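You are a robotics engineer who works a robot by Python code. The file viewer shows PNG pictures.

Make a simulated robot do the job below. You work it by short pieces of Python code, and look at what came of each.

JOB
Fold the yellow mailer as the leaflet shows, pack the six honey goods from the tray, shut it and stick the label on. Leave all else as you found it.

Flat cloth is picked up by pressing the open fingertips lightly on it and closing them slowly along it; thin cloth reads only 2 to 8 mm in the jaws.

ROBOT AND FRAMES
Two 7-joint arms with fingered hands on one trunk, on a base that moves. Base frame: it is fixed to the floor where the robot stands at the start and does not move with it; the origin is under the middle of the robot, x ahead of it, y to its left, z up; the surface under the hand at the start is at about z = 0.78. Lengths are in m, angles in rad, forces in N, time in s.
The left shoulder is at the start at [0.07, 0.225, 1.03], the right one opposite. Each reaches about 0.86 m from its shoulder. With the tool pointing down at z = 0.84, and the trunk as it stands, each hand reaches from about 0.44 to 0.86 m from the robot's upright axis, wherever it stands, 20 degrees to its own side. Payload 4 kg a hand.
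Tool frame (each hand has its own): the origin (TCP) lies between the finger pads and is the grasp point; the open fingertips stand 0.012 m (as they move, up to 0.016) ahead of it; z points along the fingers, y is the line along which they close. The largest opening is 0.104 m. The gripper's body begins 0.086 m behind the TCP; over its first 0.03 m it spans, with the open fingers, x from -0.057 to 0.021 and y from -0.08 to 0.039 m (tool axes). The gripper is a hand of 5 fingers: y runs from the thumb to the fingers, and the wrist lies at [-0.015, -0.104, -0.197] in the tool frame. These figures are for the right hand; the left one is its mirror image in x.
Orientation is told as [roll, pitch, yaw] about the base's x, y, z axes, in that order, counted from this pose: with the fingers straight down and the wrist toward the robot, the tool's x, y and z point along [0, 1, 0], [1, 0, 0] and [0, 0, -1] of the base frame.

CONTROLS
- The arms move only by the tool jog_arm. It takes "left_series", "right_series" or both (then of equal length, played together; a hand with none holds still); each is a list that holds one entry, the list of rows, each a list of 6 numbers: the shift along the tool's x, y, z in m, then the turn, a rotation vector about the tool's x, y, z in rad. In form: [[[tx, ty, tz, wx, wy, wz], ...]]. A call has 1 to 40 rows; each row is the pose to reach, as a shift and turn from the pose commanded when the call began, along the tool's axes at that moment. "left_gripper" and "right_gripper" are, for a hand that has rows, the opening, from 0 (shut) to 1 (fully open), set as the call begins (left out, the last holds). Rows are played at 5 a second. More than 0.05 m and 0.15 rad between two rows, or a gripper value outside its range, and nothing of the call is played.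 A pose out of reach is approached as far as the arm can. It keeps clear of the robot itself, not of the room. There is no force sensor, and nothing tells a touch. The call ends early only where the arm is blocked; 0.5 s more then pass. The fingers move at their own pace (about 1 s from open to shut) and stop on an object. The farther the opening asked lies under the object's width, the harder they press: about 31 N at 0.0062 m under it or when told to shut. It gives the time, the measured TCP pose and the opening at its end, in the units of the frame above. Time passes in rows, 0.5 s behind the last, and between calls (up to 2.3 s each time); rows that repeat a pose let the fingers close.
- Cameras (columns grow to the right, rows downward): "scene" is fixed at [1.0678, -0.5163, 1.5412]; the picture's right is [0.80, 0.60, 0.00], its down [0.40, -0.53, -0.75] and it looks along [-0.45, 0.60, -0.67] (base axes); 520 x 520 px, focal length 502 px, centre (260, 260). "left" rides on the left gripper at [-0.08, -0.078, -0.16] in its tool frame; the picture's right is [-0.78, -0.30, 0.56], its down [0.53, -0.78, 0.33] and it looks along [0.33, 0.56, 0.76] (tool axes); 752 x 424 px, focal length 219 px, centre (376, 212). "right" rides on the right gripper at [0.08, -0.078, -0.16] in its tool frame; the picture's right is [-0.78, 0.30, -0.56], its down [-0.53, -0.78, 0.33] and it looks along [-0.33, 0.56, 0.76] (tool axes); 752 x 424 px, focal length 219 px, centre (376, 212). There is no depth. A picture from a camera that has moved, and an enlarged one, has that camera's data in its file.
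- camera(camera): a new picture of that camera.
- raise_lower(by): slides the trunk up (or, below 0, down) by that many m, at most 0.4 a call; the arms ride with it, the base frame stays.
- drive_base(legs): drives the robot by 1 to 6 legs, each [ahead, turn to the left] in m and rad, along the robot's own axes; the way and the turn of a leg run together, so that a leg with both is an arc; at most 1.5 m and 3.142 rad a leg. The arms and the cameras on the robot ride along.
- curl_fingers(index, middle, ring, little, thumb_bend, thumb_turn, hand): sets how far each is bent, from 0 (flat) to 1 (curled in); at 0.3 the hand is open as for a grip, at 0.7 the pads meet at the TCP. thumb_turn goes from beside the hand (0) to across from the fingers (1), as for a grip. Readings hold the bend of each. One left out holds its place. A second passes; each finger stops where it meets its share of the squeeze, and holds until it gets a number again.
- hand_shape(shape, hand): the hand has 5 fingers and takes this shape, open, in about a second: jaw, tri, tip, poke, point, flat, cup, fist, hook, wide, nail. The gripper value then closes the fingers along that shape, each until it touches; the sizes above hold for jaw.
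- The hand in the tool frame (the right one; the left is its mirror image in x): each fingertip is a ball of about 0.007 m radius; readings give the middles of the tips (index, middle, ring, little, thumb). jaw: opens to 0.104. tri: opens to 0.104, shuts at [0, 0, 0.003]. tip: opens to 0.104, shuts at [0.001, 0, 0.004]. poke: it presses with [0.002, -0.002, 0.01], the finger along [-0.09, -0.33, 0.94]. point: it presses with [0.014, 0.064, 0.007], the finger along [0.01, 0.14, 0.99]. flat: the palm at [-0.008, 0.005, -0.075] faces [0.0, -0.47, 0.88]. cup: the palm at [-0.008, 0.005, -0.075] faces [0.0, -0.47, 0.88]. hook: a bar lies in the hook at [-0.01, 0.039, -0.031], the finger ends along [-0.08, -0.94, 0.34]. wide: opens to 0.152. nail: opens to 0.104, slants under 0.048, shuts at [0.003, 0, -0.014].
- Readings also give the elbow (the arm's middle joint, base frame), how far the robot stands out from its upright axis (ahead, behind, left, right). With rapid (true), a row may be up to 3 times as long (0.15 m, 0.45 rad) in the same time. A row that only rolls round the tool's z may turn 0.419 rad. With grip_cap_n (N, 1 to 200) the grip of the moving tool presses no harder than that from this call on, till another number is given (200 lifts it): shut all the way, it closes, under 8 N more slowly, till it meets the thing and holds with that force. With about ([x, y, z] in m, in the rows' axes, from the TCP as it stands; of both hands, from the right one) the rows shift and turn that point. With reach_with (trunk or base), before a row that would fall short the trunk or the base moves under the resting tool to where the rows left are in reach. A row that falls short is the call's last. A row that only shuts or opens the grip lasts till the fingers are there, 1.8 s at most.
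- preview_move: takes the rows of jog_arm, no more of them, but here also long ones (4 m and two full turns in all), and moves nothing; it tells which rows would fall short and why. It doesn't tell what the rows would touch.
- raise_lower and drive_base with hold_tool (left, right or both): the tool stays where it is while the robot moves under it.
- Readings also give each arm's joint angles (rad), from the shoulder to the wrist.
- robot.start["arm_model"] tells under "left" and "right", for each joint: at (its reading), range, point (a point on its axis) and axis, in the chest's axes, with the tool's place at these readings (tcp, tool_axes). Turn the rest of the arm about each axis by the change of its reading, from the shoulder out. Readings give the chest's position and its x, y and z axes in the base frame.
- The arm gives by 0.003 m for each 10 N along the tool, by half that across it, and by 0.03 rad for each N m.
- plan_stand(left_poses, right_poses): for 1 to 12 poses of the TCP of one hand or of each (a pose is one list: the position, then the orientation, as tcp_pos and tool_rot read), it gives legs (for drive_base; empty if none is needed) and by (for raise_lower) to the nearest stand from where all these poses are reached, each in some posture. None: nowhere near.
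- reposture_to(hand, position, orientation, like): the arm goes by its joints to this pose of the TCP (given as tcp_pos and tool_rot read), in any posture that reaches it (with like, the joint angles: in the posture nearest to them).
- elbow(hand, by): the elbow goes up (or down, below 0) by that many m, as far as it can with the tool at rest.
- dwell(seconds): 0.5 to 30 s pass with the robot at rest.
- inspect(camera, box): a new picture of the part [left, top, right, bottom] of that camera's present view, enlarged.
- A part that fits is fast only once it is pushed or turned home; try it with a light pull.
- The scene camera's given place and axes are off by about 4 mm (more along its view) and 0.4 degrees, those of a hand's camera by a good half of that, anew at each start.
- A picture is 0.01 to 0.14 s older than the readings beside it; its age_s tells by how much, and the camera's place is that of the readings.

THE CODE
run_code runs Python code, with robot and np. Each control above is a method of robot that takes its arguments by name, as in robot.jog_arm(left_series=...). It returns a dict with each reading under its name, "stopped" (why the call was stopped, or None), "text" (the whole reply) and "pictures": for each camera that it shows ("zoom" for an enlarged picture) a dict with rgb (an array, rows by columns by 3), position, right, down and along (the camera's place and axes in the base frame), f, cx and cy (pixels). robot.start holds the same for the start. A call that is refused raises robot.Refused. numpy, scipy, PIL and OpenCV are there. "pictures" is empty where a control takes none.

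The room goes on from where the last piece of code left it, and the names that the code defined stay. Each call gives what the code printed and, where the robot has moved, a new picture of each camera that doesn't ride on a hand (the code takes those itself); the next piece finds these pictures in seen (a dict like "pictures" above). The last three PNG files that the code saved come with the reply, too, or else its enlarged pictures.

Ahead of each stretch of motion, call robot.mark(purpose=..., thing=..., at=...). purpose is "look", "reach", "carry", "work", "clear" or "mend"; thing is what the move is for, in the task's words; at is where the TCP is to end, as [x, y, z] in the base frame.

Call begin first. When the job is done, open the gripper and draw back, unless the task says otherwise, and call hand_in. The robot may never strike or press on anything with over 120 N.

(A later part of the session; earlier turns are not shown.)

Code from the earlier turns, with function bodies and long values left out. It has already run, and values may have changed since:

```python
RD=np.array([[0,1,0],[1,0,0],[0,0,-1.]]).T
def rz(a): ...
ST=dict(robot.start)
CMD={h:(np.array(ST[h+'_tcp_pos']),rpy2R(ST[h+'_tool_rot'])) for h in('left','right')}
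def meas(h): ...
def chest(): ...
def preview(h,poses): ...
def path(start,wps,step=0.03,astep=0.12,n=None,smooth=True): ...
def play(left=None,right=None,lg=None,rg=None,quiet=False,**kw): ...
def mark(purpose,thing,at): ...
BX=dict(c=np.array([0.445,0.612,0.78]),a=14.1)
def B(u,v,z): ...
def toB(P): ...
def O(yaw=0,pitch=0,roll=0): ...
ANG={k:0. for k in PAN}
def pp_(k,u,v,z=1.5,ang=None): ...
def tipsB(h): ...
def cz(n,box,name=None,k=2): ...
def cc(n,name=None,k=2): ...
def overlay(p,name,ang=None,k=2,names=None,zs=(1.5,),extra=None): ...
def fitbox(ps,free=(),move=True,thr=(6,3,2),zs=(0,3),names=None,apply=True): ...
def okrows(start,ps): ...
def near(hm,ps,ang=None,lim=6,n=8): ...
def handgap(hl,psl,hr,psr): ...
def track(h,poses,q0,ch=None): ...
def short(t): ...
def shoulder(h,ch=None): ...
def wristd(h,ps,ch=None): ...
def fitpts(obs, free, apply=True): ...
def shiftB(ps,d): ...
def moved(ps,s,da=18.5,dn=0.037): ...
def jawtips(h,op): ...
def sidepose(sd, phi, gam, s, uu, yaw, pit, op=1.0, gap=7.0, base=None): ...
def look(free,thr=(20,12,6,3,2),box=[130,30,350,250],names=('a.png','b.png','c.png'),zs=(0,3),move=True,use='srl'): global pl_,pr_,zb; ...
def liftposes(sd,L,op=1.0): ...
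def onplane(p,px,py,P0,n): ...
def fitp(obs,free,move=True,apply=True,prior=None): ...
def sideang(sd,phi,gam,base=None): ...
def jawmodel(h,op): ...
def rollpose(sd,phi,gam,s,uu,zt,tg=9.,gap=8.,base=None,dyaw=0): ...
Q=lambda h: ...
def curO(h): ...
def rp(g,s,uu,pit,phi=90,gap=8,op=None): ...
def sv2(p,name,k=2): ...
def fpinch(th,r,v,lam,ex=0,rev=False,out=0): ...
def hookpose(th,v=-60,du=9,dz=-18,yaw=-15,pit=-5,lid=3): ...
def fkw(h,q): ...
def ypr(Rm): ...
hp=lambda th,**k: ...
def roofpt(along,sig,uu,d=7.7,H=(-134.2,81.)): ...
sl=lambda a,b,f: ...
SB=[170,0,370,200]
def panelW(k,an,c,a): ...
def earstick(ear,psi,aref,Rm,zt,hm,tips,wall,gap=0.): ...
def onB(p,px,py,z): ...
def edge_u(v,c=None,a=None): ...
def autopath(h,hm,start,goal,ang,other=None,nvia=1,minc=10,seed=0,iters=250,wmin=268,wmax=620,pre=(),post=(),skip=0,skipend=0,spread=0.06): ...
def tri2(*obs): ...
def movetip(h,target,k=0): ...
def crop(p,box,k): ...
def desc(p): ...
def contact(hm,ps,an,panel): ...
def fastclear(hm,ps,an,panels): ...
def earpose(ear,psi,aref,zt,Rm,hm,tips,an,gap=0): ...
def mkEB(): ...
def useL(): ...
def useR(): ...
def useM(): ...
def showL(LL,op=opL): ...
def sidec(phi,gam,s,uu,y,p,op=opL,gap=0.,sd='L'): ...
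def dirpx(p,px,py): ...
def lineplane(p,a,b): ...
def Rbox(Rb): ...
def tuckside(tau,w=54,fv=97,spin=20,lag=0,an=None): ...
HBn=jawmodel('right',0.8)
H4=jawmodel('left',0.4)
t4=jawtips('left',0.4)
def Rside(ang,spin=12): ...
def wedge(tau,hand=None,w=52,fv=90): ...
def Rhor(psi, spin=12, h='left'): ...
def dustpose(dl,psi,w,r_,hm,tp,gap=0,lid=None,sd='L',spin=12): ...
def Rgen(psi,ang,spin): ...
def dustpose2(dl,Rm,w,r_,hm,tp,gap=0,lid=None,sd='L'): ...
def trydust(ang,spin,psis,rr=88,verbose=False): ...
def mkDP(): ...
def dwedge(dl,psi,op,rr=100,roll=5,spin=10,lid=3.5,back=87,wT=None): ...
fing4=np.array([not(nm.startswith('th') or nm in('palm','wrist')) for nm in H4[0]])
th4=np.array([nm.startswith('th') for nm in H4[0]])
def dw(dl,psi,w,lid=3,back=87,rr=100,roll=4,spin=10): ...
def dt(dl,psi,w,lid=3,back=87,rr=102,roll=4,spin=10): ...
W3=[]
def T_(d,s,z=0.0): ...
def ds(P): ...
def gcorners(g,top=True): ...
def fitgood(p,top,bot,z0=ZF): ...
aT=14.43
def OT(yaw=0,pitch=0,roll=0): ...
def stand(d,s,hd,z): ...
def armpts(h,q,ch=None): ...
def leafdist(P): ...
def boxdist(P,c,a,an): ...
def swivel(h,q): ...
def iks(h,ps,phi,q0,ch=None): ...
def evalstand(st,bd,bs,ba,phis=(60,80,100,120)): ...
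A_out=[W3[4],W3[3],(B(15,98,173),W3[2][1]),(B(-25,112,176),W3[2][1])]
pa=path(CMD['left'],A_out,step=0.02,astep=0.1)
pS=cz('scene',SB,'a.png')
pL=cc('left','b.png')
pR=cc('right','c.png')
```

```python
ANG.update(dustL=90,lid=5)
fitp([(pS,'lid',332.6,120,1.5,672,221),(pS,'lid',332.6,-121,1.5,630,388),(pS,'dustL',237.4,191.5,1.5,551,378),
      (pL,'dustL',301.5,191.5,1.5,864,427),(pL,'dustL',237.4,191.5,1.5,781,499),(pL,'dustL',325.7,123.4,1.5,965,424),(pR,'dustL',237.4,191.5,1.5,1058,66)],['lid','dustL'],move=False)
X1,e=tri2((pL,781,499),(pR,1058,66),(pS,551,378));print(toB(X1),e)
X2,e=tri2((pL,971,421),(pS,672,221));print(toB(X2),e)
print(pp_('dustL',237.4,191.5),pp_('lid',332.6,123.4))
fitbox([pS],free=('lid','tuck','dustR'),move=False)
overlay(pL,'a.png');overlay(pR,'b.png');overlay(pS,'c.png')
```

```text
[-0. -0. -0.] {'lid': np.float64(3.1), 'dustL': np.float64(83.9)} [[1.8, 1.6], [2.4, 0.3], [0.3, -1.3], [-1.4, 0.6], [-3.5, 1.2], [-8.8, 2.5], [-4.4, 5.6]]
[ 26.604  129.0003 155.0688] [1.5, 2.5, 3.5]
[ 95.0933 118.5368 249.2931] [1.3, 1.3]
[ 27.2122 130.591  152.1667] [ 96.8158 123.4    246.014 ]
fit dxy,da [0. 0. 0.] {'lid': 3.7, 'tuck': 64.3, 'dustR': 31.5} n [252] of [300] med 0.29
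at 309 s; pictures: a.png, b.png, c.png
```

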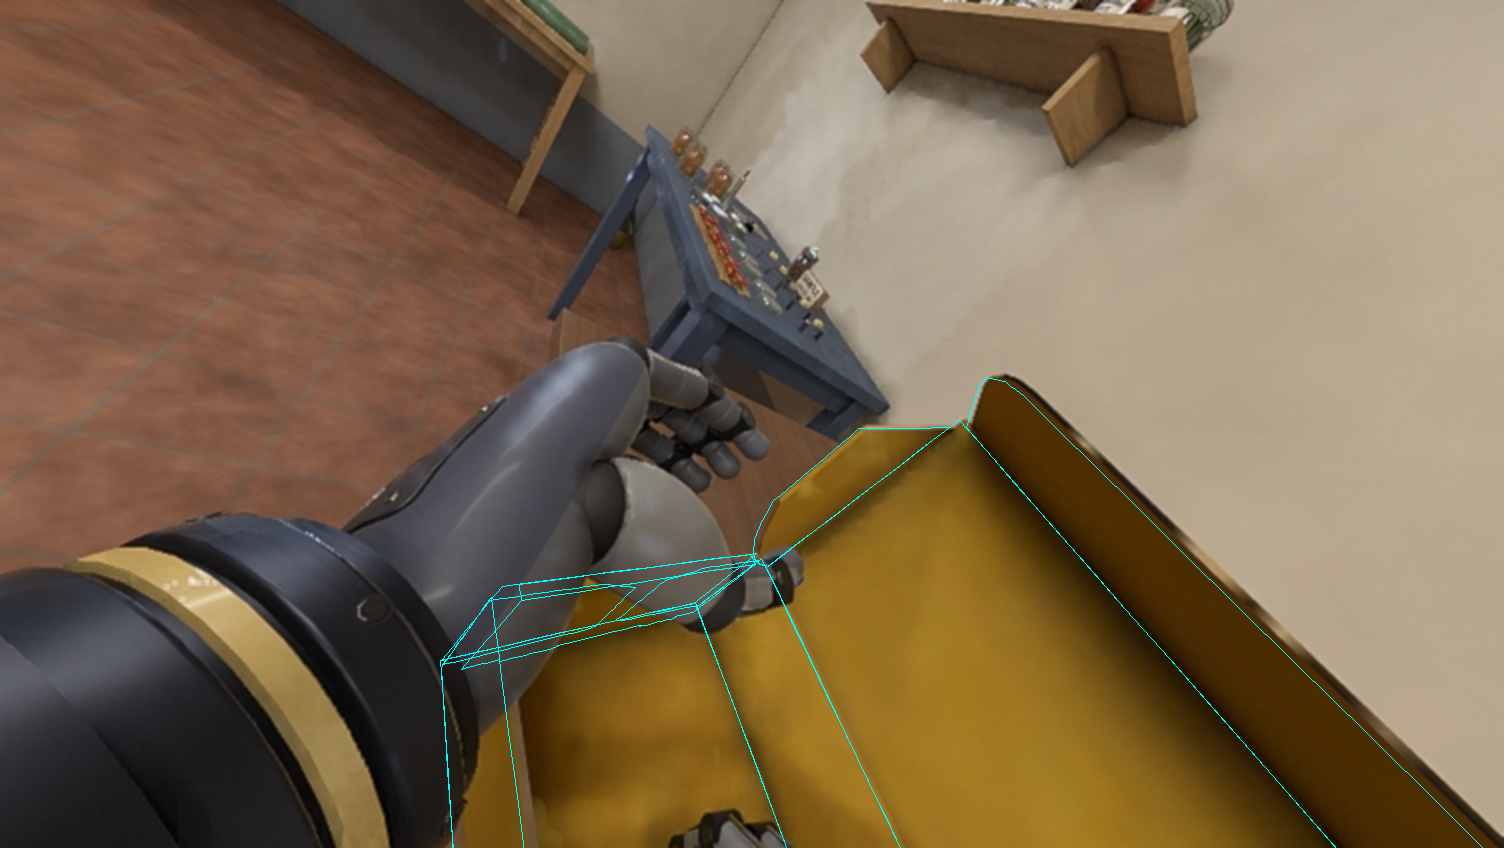

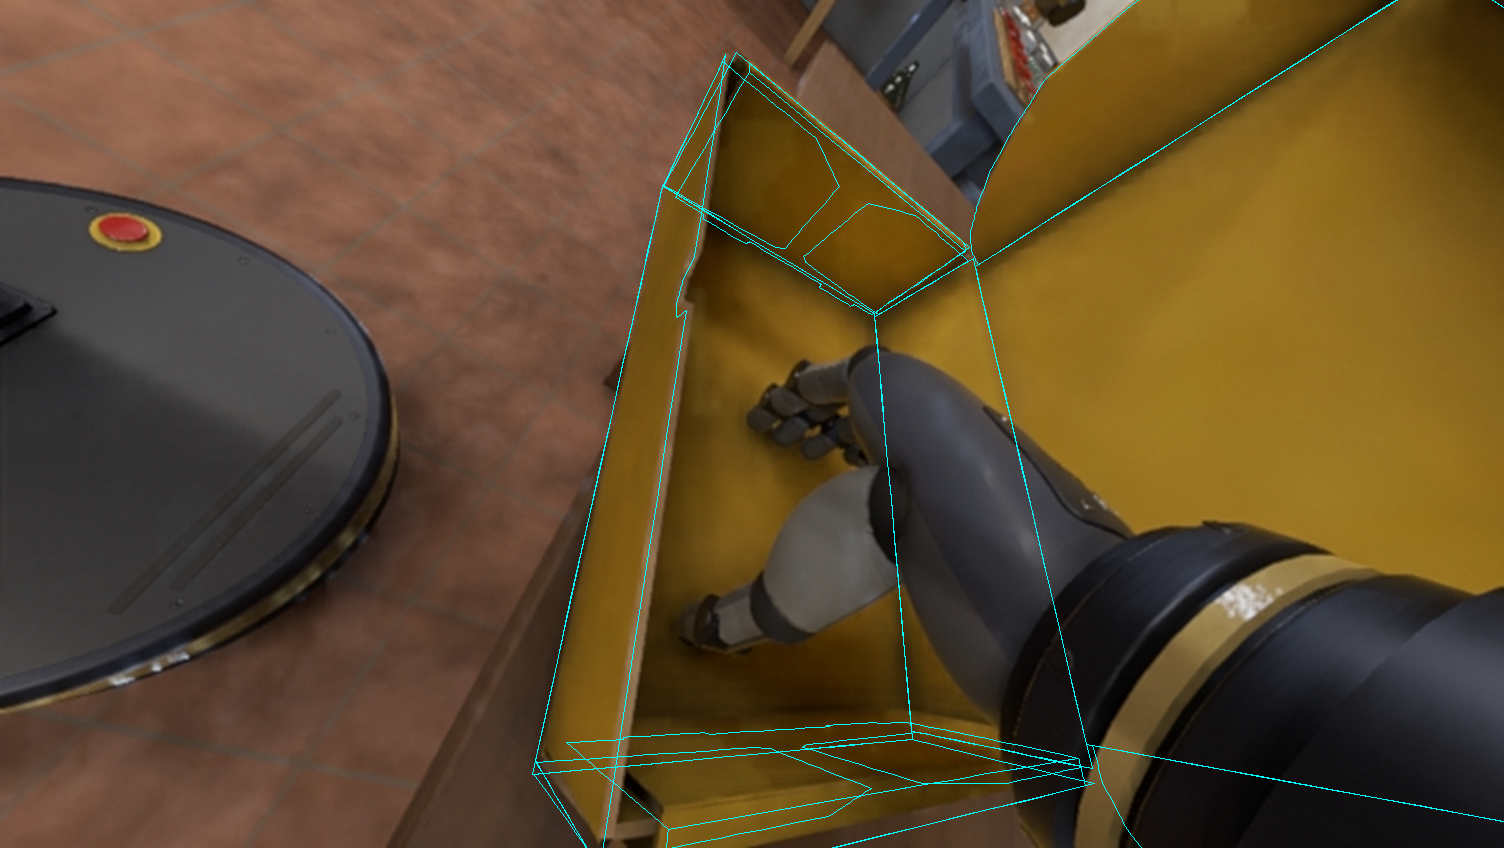

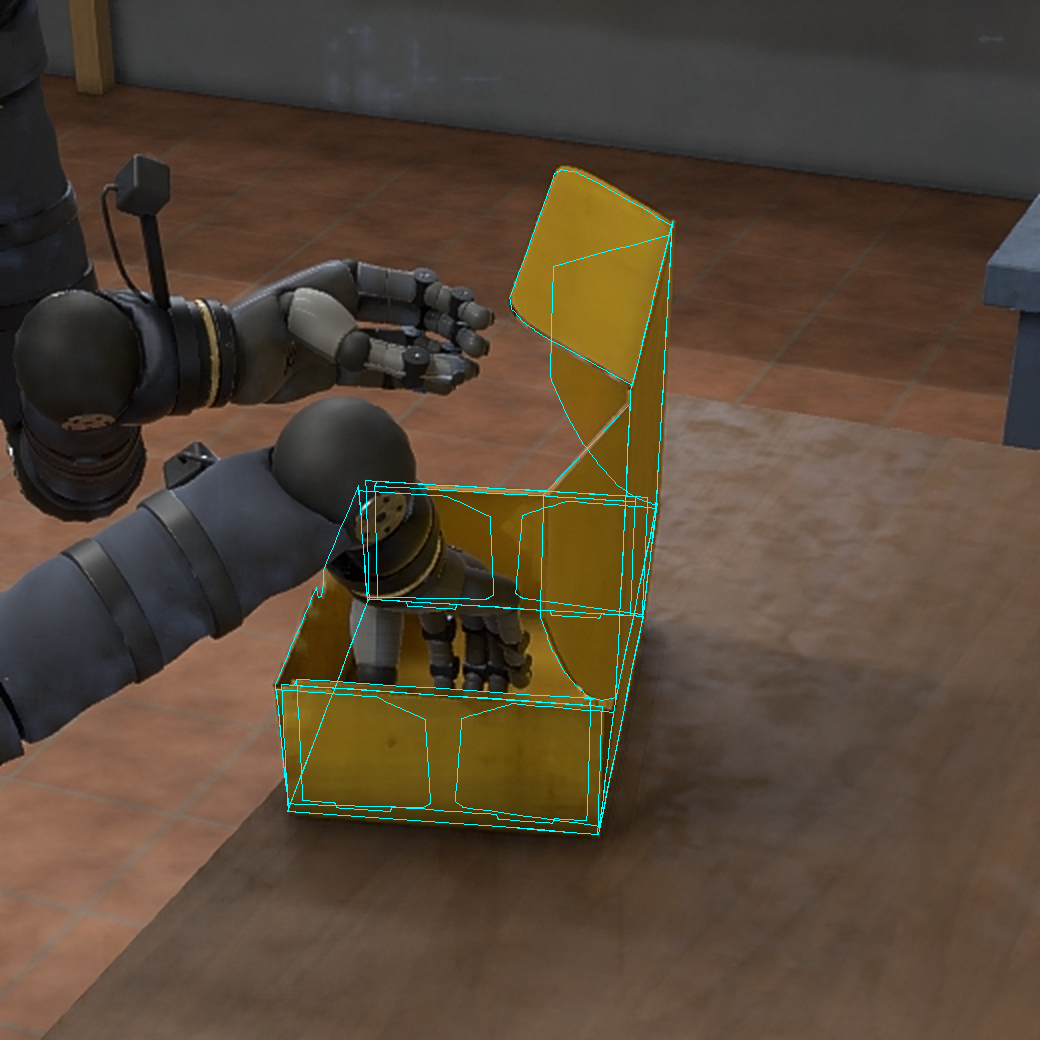

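```python
z1=cz('right',[440,90,540,170],'a.png')
z2=cz('left',[330,230,430,320],'b.png')
z3=cz('scene',[255,110,315,165],'c.png')
```

```text
at 309 s; pictures: a.png, b.png, c.png
```

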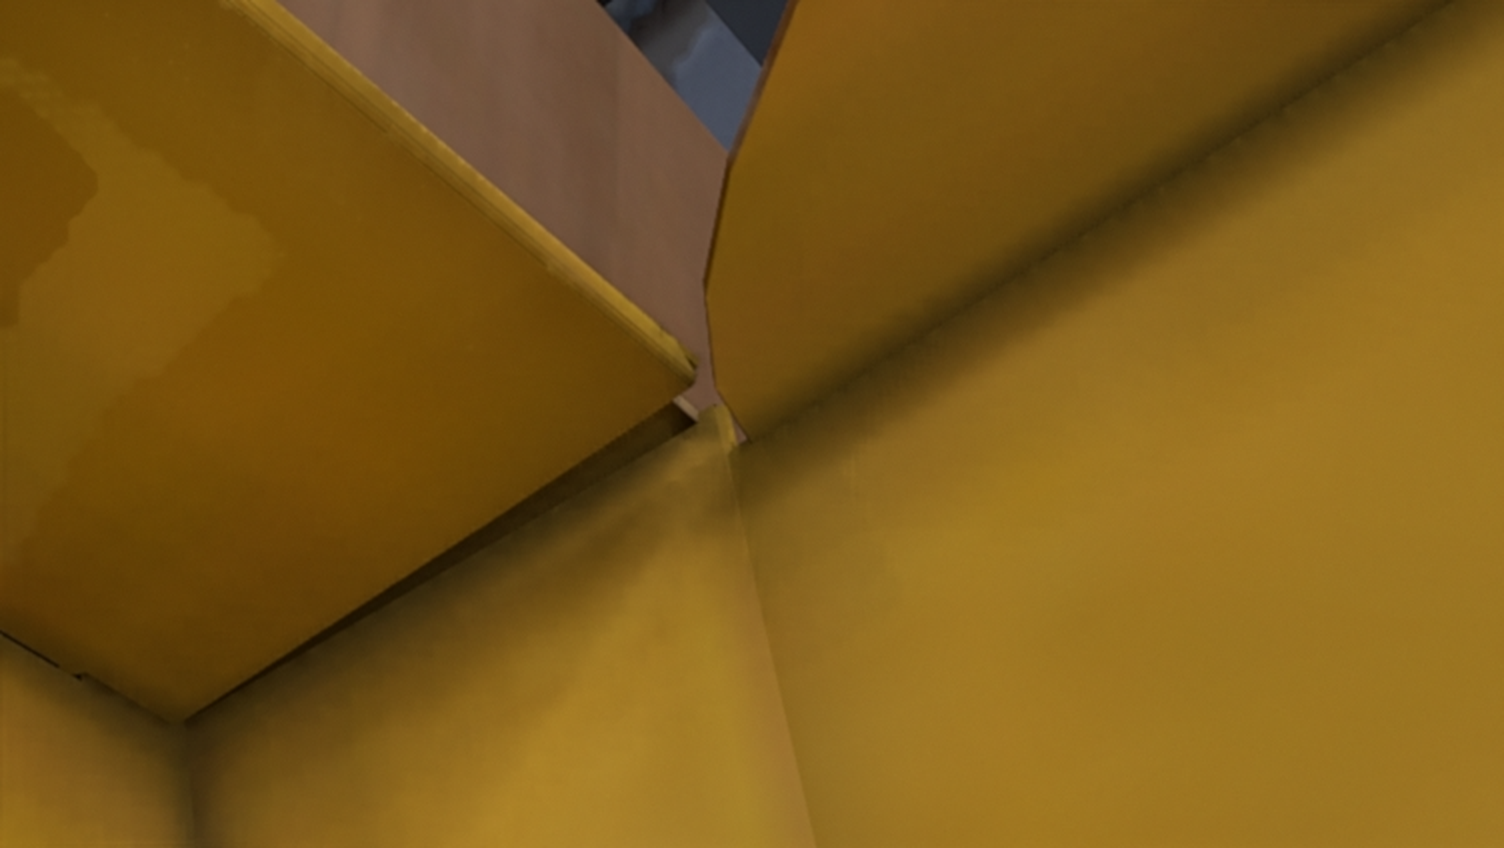

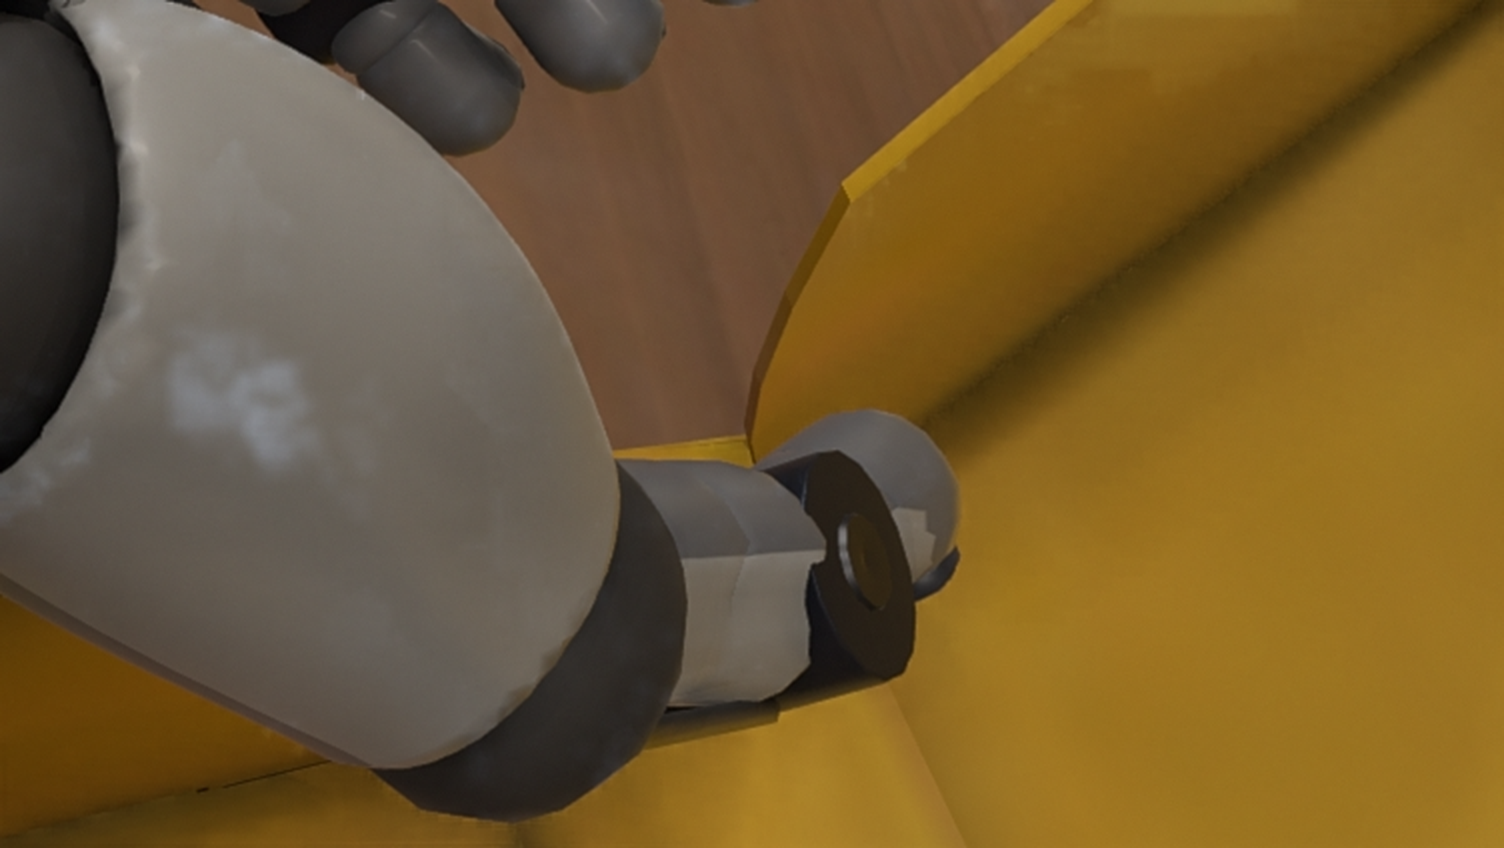

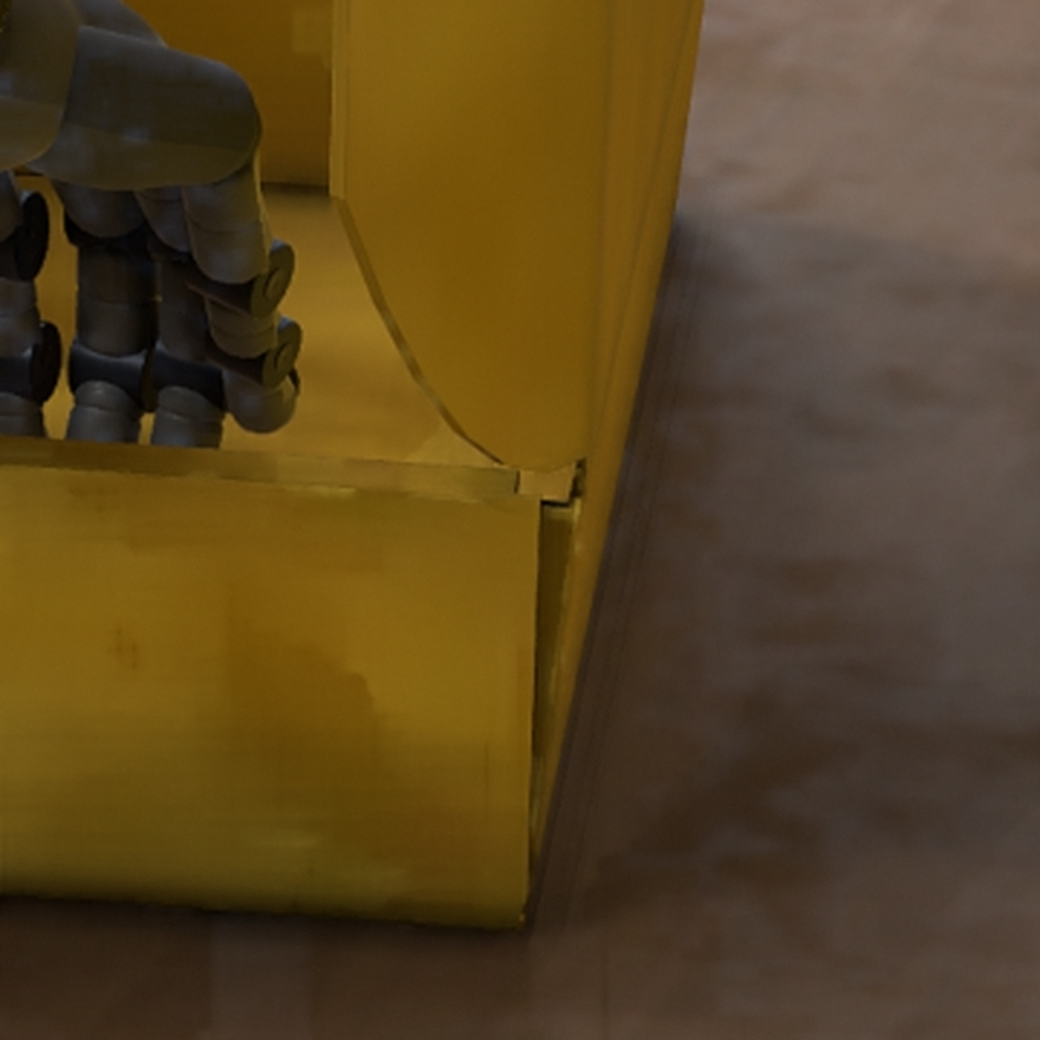

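```python
ANG.update(dustL=82)
useM()
H45=jawmodel('right',0.45);H00=jawmodel('right',0.08)
Rpin=O(91)
Bw_=[(B(-26,-55,50),CMD['right'][1]),(B(-26,-70,103),O(80)),(B(-24,-118,106),O(89)),(B(-23,-130,80),Rpin),(B(-23,-130,40),Rpin)]
pb=path(CMD['right'],Bw_,step=0.028,astep=0.12)
for i,p in enumerate(pb): print(desc(p),near(HBn if i<2 else H45,p,lim=12),'| A',handgap(H4,CMD['left'],H45,p)[0],round(wristd('right',p)))
cN=T_(0.19,0.24,0.7802);dv=cN-BX['c'];Bend=(pb[-1][0]+dv+[0,0,0.002],Rpin);print(dv,wristd('right',Bend))
def RF(x,y,z,Rm,ch=None):
    cp,cR=ch or chest();hd=np.degrees(np.arctan2(cR[1,0],cR[0,0]));return (np.r_[cp[:2],0]+rz(hd)@np.array([x,y,z]),rz(hd)@Rm)
def toRF(ps,ch=None):
    cp,cR=ch or chest();hd=np.degrees(np.arctan2(cR[1,0],cR[0,0]));return (rz(hd).T@(ps[0]-np.r_[cp[:2],0]),rz(hd).T@ps[1])
def asnow(ps,ch):
    cp,cR=chest();return (cp+cR@ch[1].T@(ps[0]-ch[0]),cR@ch[1].T@ps[1])
print(toRF(CMD['left'])[0],toRF(CMD['right'])[0])
Apark=RF(0.44,0.38,0.93,rz(0)@RD)
pA=path(CMD['left'],[Apark],step=0.04,astep=0.13)
for p,(q,e,el) in zip(pA,track('left',pA,Q('left'))): print(desc(p),q.round(2),round(e*1000,1),round(swivel('left',q)),round(wristd('left',p)),near(H4,p,lim=25,n=2))
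print(short(preview('left',pA)))
```

```text
([-26.0, -53.0, 32.0], [73.0, 0.0, 0.0])  | A 95 458
([-26.0, -56.0, 59.0], [74.0, 0.0, 0.0])  | A 85 453
([-26.0, -63.0, 92.0], [78.0, 0.0, 0.0])  | A 85 454
([-26.0, -75.0, 104.0], [81.0, 0.0, 0.0])  | A 95 459
([-25.0, -107.0, 106.0], [87.0, 0.0, 0.0])  | A 122 471
([-23.0, -126.0, 96.0], [90.0, 0.0, 0.0])  | A 142 482
([-23.0, -130.0, 68.0], [91.0, 0.0, 0.0])  | A 153 489
([-23.0, -130.0, 40.0], [91.0, 0.0, 0.0])  | A 161 494
[ 0.1248 -0.006   0.    ] 607.424733286036
[0.4447 0.16   0.9562] [0.4822 0.0049 0.7847]
([-22.0, 122.0, 174.0], [78.0, -8.0, -76.0]) [-0.12  0.   -0.69  2.32  1.7   1.46 -0.93] 0.1 -5 294 
([-19.0, 135.0, 173.0], [72.0, -11.0, -72.0]) [-0.15  0.06 -0.63  2.4   1.83  1.4  -1.07] 0.1 -3 270 
([-16.0, 149.0, 171.0], [66.0, -14.0, -67.0]) [-0.18  0.12 -0.56  2.47  1.98  1.35 -1.21] 0.1 0 248 
([-13.0, 162.0, 169.0], [60.0, -17.0, -62.0]) [-0.18  0.17 -0.49  2.48  2.11  1.32 -1.32] 14.1 5 229 
([-10.0, 176.0, 168.0], [54.0, -19.0, -56.0]) [-0.16  0.23 -0.42  2.48  2.26  1.29 -1.42] 28.7 10 214 
([-6.0, 189.0, 166.0], [47.0, -20.0, -51.0]) [-0.14  0.33 -0.33  2.48  2.46  1.29 -1.51] 40.4 19 203 
([-3.0, 202.0, 165.0], [40.0, -21.0, -45.0]) [-0.1   0.51 -0.26  2.48  2.71  1.31 -1.55] 47.7 32 197 
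([-0.0, 216.0, 163.0], [33.0, -21.0, -39.0]) [-0.09  0.72 -0.27  2.48  2.83  1.31 -1.48] 51.6 46 197 
([3.0, 229.0, 161.0], [27.0, -20.0, -33.0]) [ 1.87  1.42 -2.54  2.48  2.83  1.2  -0.59] 56.0 110 202 
([6.0, 243.0, 160.0], [20.0, -19.0, -27.0]) [ 1.89  1.53 -2.54  2.48  2.83  1.07 -0.76] 61.6 107 212 
([9.0, 256.0, 158.0], [13.0, -17.0, -22.0]) [-0.46  2.54 -0.34  2.48  2.83  0.88  0.08] 22.4 160 225 
([12.0, 269.0, 156.0], [7.0, -14.0, -17.0]) [-0.38  2.54 -0.39  2.48  2.83  0.76 -0.03] 11.6 159 241 
([15.0, 283.0, 155.0], [1.0, -11.0, -12.0]) [-0.33  2.54 -0.41  2.43  2.83  0.59 -0.12] 9.1 158 259 
([18.0, 296.0, 153.0], [-4.0, -8.0, -8.0]) [-0.3   2.54 -0.42  2.36  2.83  0.42 -0.22] 8.3 158 278 
([21.0, 310.0, 151.0], [-9.0, -4.0, -4.0]) [-0.29  2.54 -0.42  2.3   2.83  0.28 -0.32] 8.9 157 297 
([24.0, 323.0, 150.0], [-14.0, 0.0, 0.0]) [-0.29  2.54 -0.41  2.22  2.83  0.14 -0.41] 10.8 157 316 
left hand would fall short: row 4, 5, 6, 7, 8, 9, 10, 11, 12, 13, 14, 15, 16 (row 4: joint 4 at its end (1 is at the shoulder); short by 0.005 m and 0.052 rad; another posture of the arm reaches the last pose; with reach_with the robot looks for a place from which the rows are in reach)
at 309 s; pictures: scene
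```

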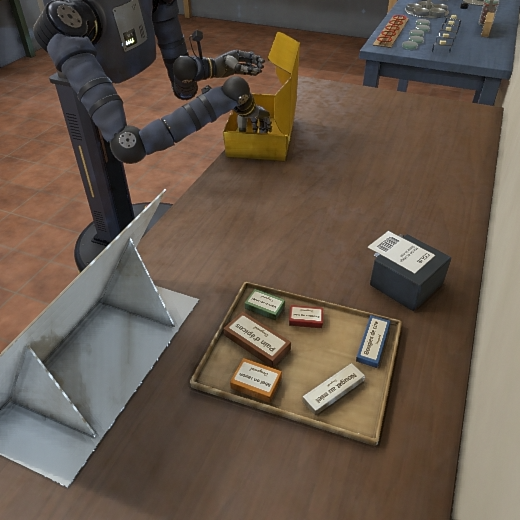

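```python
WOFF={'left':np.array([0.015,-0.104,-0.197]),'right':np.array([-0.015,-0.104,-0.197])}
def wr(h,ps): return ps[0]+ps[1]@WOFF[h]
def wpath(h,start,wps,step=0.04,astep=0.13,n=None):
    # waypoints are TCP poses; the wrist centre is what is interpolated
    s=(wr(h,start),start[1]);w=[(wr(h,p),p[1]) for p in wps];n=max(n or 1,len(path(s,w,step,astep)))
    while True:
        o=[(P-Rm@WOFF[h],Rm) for P,Rm in path(s,w,step,astep,n=n)]
        if okrows(start,o): return o
        n+=1
def fromw(h,W,Rm): return (np.asarray(W)-Rm@WOFF[h],Rm)
def rep(h,poses,q0=None,ch=None,hm=None,ev=1,box=None):
    q0=Q(h) if q0 is None else q0;c,a=box or (BX['c'],BX['a']);tr=track(h,poses,q0,ch)
    for i,(p,(q,e,el)) in enumerate(zip(poses,tr)):
        if i%ev and i<len(poses)-1: continue
        A,r,_=armpts(h,q,ch);hm_=hm or jawmodel(h,0.5);X=p[0]+hm_[1]@p[1].T/1000;A=np.r_[A,X];r=np.r_[r,hm_[2]]
        print(i,'ds',ds(p[0]).round(3),'z%.3f'%p[0][2],q.round(2),'e%.1f sw%.0f wd%.0f leaf%.0f box%.0f low%.0f'%(e*1000,swivel(h,q),wristd(h,p,ch),(leafdist(A)-r).min(),(boxdist(A,c,a,ANG)-r).min(),((A[:,2]-0.7802)*1000-r).min()))
    return tr[-1][0]
print(toRF((wr('left',CMD['left']),RD))[0])
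Apark=RF(0.46,0.36,0.93,RD)
Rm_=sl(CMD['left'],Apark,0.5)[1]
via=fromw('left',RF(0.36,0.22,1.06,RD)[0],Rm_)
pA=wpath('left',CMD['left'],[via,Apark])
qAp=rep('left',pA,box=(cN,BX['a']));print(short(preview('left',pA)))
```

```text
[0.2629 0.031  0.9683]
0 ds [0.046 0.387] z0.962 [-0.03 -0.01 -0.66  2.26  1.76  1.47 -0.96] e0.1 sw-2 wd309 leaf692 box93 low-30
1 ds [0.07  0.397] z0.967 [ 0.03  0.03 -0.58  2.29  1.93  1.43 -1.12] e0.1 sw2 wd302 leaf713 box94 low-29
2 ds [0.09  0.407] z0.970 [ 0.08  0.06 -0.51  2.3   2.1   1.39 -1.28] e0.1 sw6 wd297 leaf735 box90 low-27
3 ds [0.106 0.416] z0.971 [ 0.12  0.09 -0.43  2.31  2.28  1.37 -1.44] e0.1 sw8 wd295 leaf752 box77 low-24
4 ds [0.119 0.425] z0.970 [ 0.16  0.13 -0.35  2.32  2.45  1.36 -1.6 ] e0.1 sw11 wd294 leaf762 box70 low-21
5 ds [0.128 0.435] z0.968 [ 0.19  0.16 -0.27  2.31  2.62  1.37 -1.76] e0.1 sw12 wd295 leaf772 box68 low-17
6 ds [0.133 0.444] z0.966 [ 0.22  0.18 -0.2   2.31  2.77  1.39 -1.92] e0.1 sw13 wd297 leaf783 box72 low-13
7 ds [0.135 0.454] z0.962 [ 0.25 -0.24  0.1   2.3   2.83  1.3  -2.53] e1.4 sw-15 wd299 leaf784 box80 low-6
8 ds [0.132 0.465] z0.957 [ 0.34 -0.37  0.22  2.28  2.83  1.37 -2.82] e11.9 sw-25 wd302 leaf741 box93 low15
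9 ds [0.127 0.477] z0.953 [ 0.41 -0.37  0.27  2.27  2.83  1.48 -2.97] e21.6 sw-26 wd305 leaf736 box109 low25
10 ds [0.119 0.49 ] z0.948 [ 0.42 -0.28  0.22  2.26  2.83  1.59 -2.97] e37.5 sw-20 wd309 leaf759 box121 low18
11 ds [0.107 0.505] z0.943 [ 0.43 -0.19  0.16  2.26  2.83  1.7  -2.97] e56.4 sw-14 wd312 leaf785 box135 low13
12 ds [0.093 0.52 ] z0.939 [ 0.42 -0.1   0.1   2.27  2.83  1.79 -2.97] e77.7 sw-8 wd315 leaf811 box151 low8
13 ds [0.076 0.538] z0.935 [ 0.4  -0.02  0.03  2.29  2.83  1.87 -2.97] e100.6 sw-2 wd318 leaf837 box169 low4
14 ds [0.056 0.556] z0.932 [ 0.36  0.06 -0.04  2.32  2.83  1.93 -2.97] e124.7 sw4 wd321 leaf850 box188 low-1
15 ds [0.035 0.576] z0.930 [ 0.3   0.15 -0.1   2.37  2.83  1.98 -2.97] e149.3 sw10 wd323 leaf847 box209 low-6
left hand would fall short: row 9, 10, 11, 12, 13, 14, 15, 16 (row 9: the arm would meet the robot's body; short by 0.011 m and 0.122 rad; another posture of the arm reaches the last pose; with reach_with the robot looks for a place from which the rows are in reach)
at 309 s; pictures: scene
```

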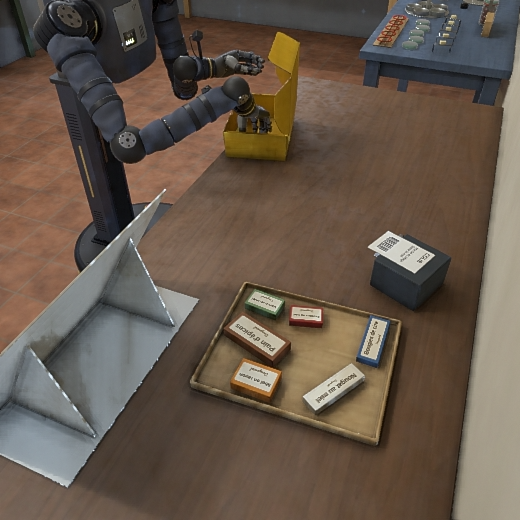

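```python
print(short(preview('right',pb+[Bend])))
t=preview('right',pb)
if t.startswith('every'):
    mark('reach','mailer right wall',pb[-1][0])
    r=play(right=pb,rg=0.45)
```

```text
every row is in reach
right tcp [0.2544 0.5019 0.8202] rpy [  0.2   0.1 119.4] err mm [-1.1 -1.7  0. ] deg [-0.2  0.2 -0.3] gap 0.0466 q [ 0.84  0.44 -0.79  1.52 -1.7   1.56  2.11]
at 311 s; pictures: scene
```

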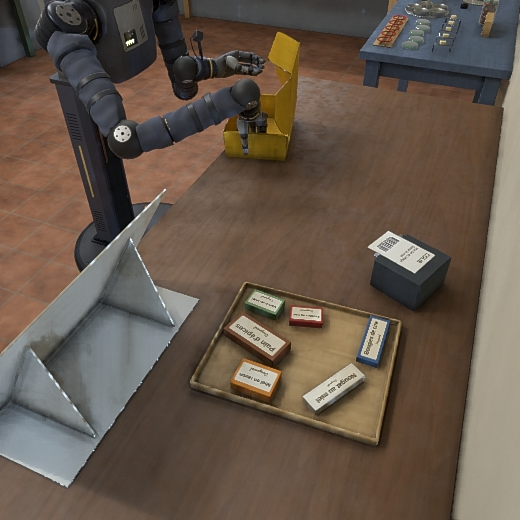

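```python
pS=cz('scene',SB,'a.png');pR=cc('right','b.png');pL=cc('left','c.png')
print(tipsB('right'))
```

```text
[[ -30.2574 -100.4577   35.7898]
 [ -13.8443 -101.366    36.1253]
 [   2.749   -99.4689   39.6572]
 [  16.876   -97.5921   51.599 ]
 [ -24.2375 -161.7906   36.93  ]]
at 311 s; pictures: a.png, b.png, c.png
```

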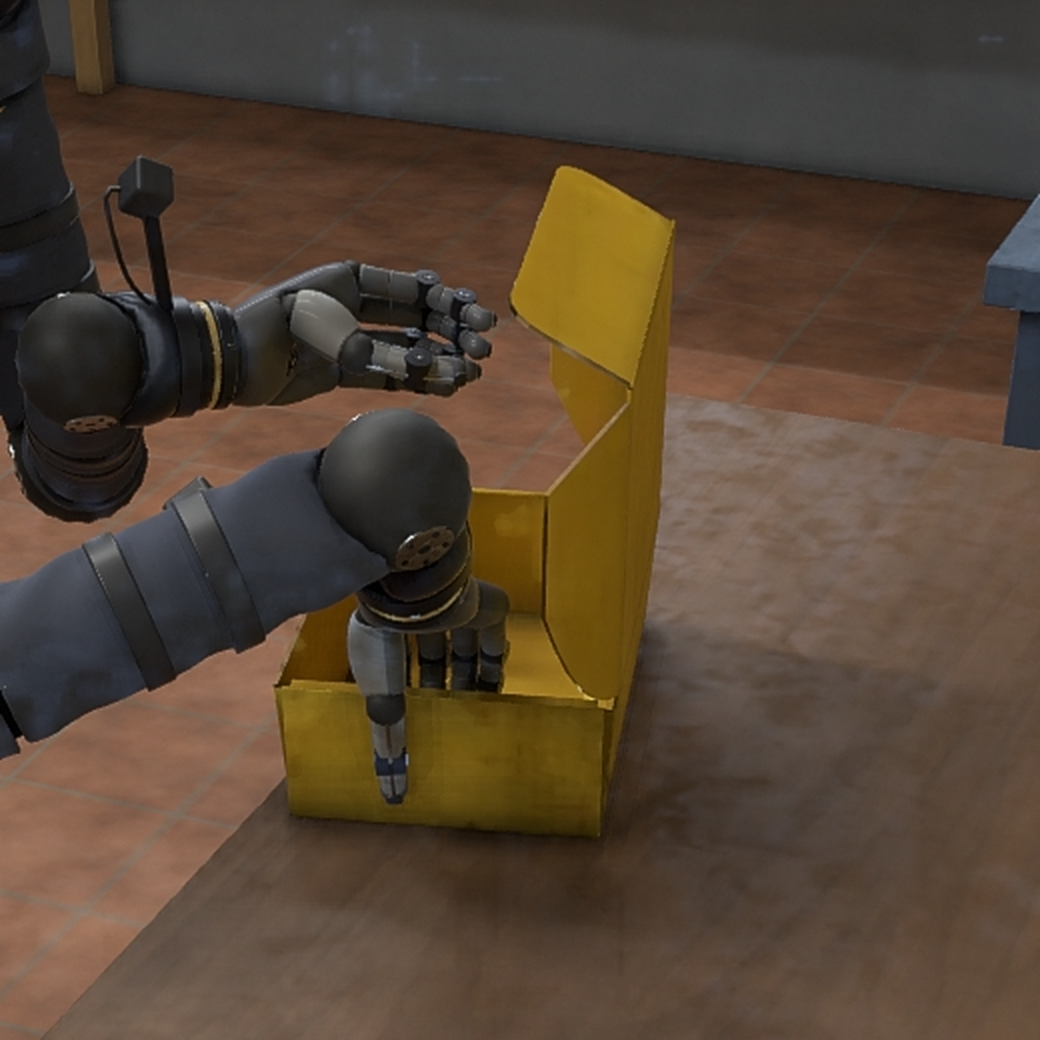

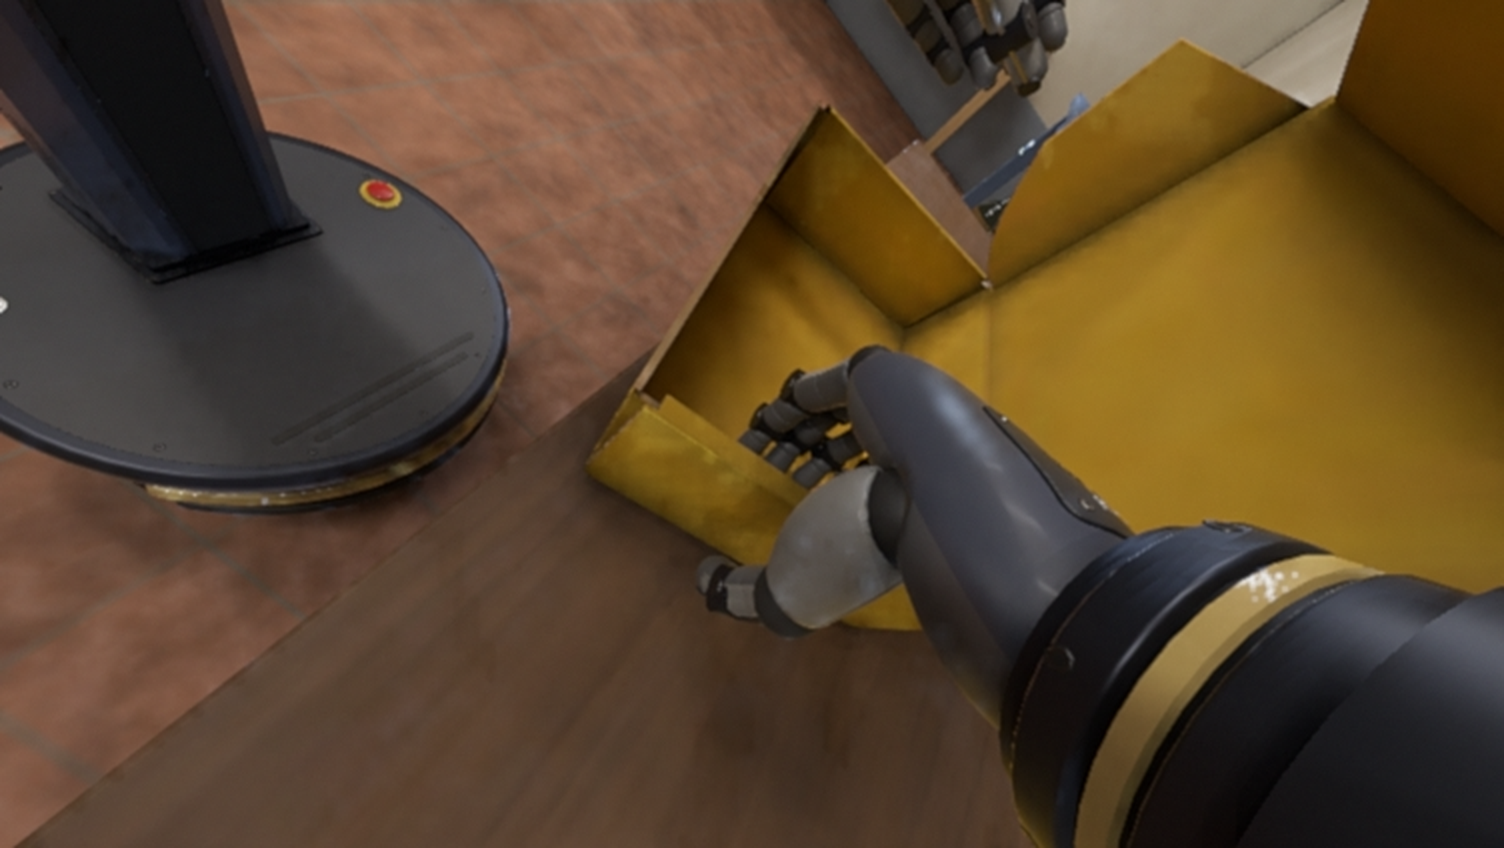

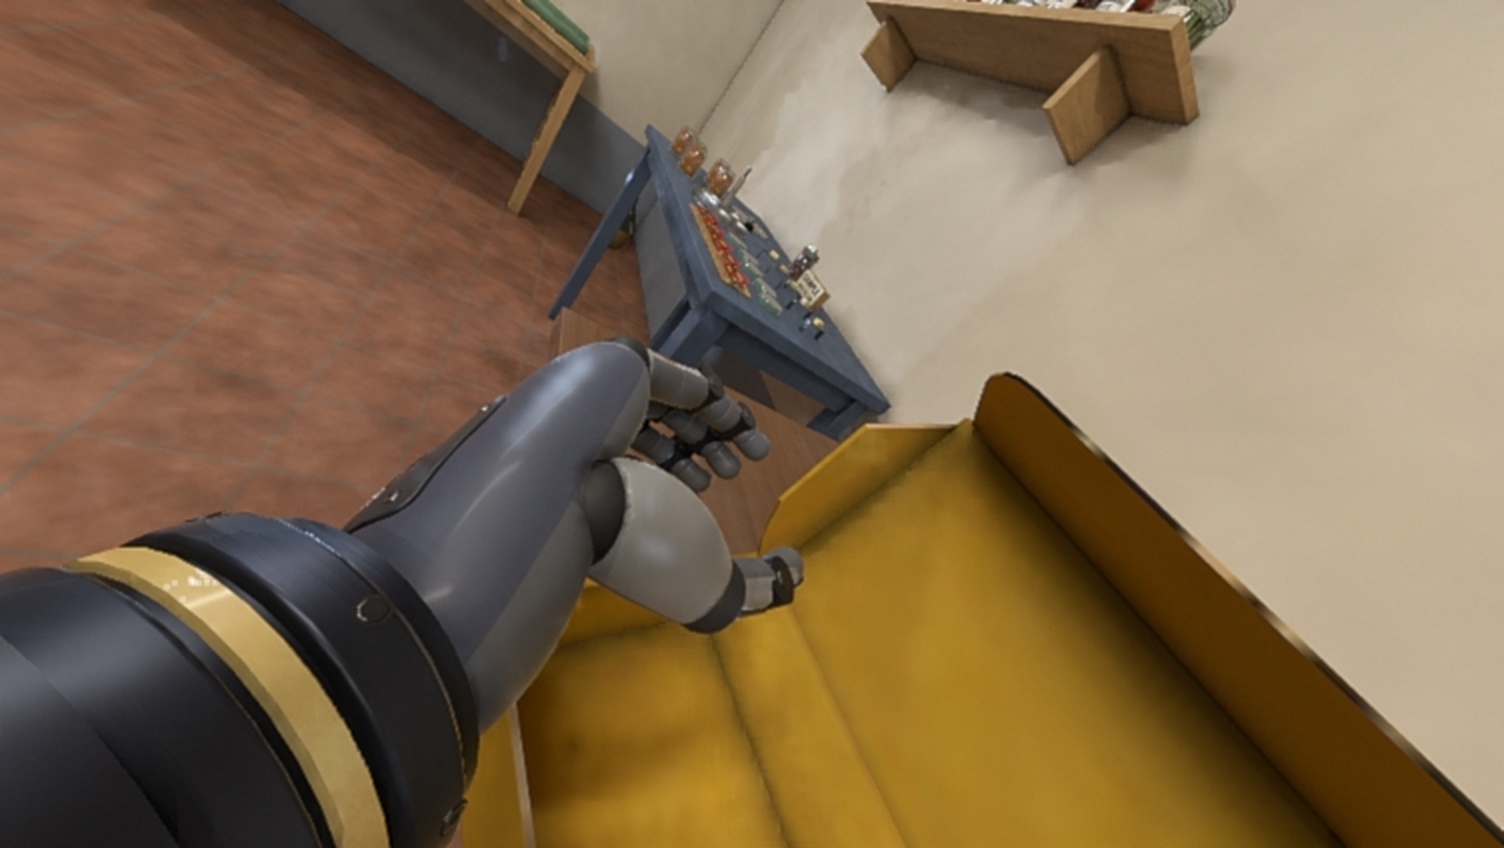

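```python
mark('carry','mailer',Bend[0])
r=play(right=[CMD['right']],rg=0.0)
if 0.004<ST['right_finger_gap']<0.016:
    p0=CMD['right'];fr=[0.04,0.13,0.27,0.43,0.6,0.76,0.89,0.97,1.0]
    r=play(right=[sl(p0,Bend,f) for f in fr])
```

```text
right tcp [0.254  0.5035 0.82  ] rpy [  0.3   0.  119.4] err mm [-1.5 -0.1 -0.2] deg [-0.2  0.3 -0.3] gap 0.0009 q [ 0.84  0.44 -0.79  1.52 -1.7   1.56  2.11]
at 313 s; pictures: scene
```

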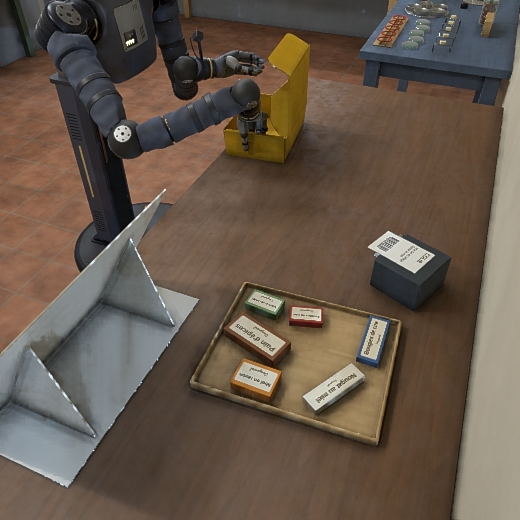

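```python
BXprev=dict(c=BX['c'].copy(),a=BX['a'])
BX['c']=BX['c']+dv
SB=[200,10,380,190]
pS=cz('scene',SB,'a.png');pR=cc('right','b.png');pL=cc('left','c.png')
fitbox([pS],free=('lid','tuck','dustR'),thr=(25,15,8,4,2))
print(BX,ds(BX['c']),BX['a']-aT)
overlay(pS,'a.png');overlay(pR,'b.png');overlay(pL,'c.png')
```

```text
fit dxy,da [ -1.12 -14.72  -0.27] {'lid': 2.0, 'tuck': 65.5, 'dustR': 55.1} n [91] of [344] med 0.41
{'c': array([0.3368, 0.6079, 0.7802]), 'a': np.float64(28.470415466069774)} [0.1852 0.226 ] 14.040415466069774
at 313 s; pictures: a.png, b.png, c.png
```

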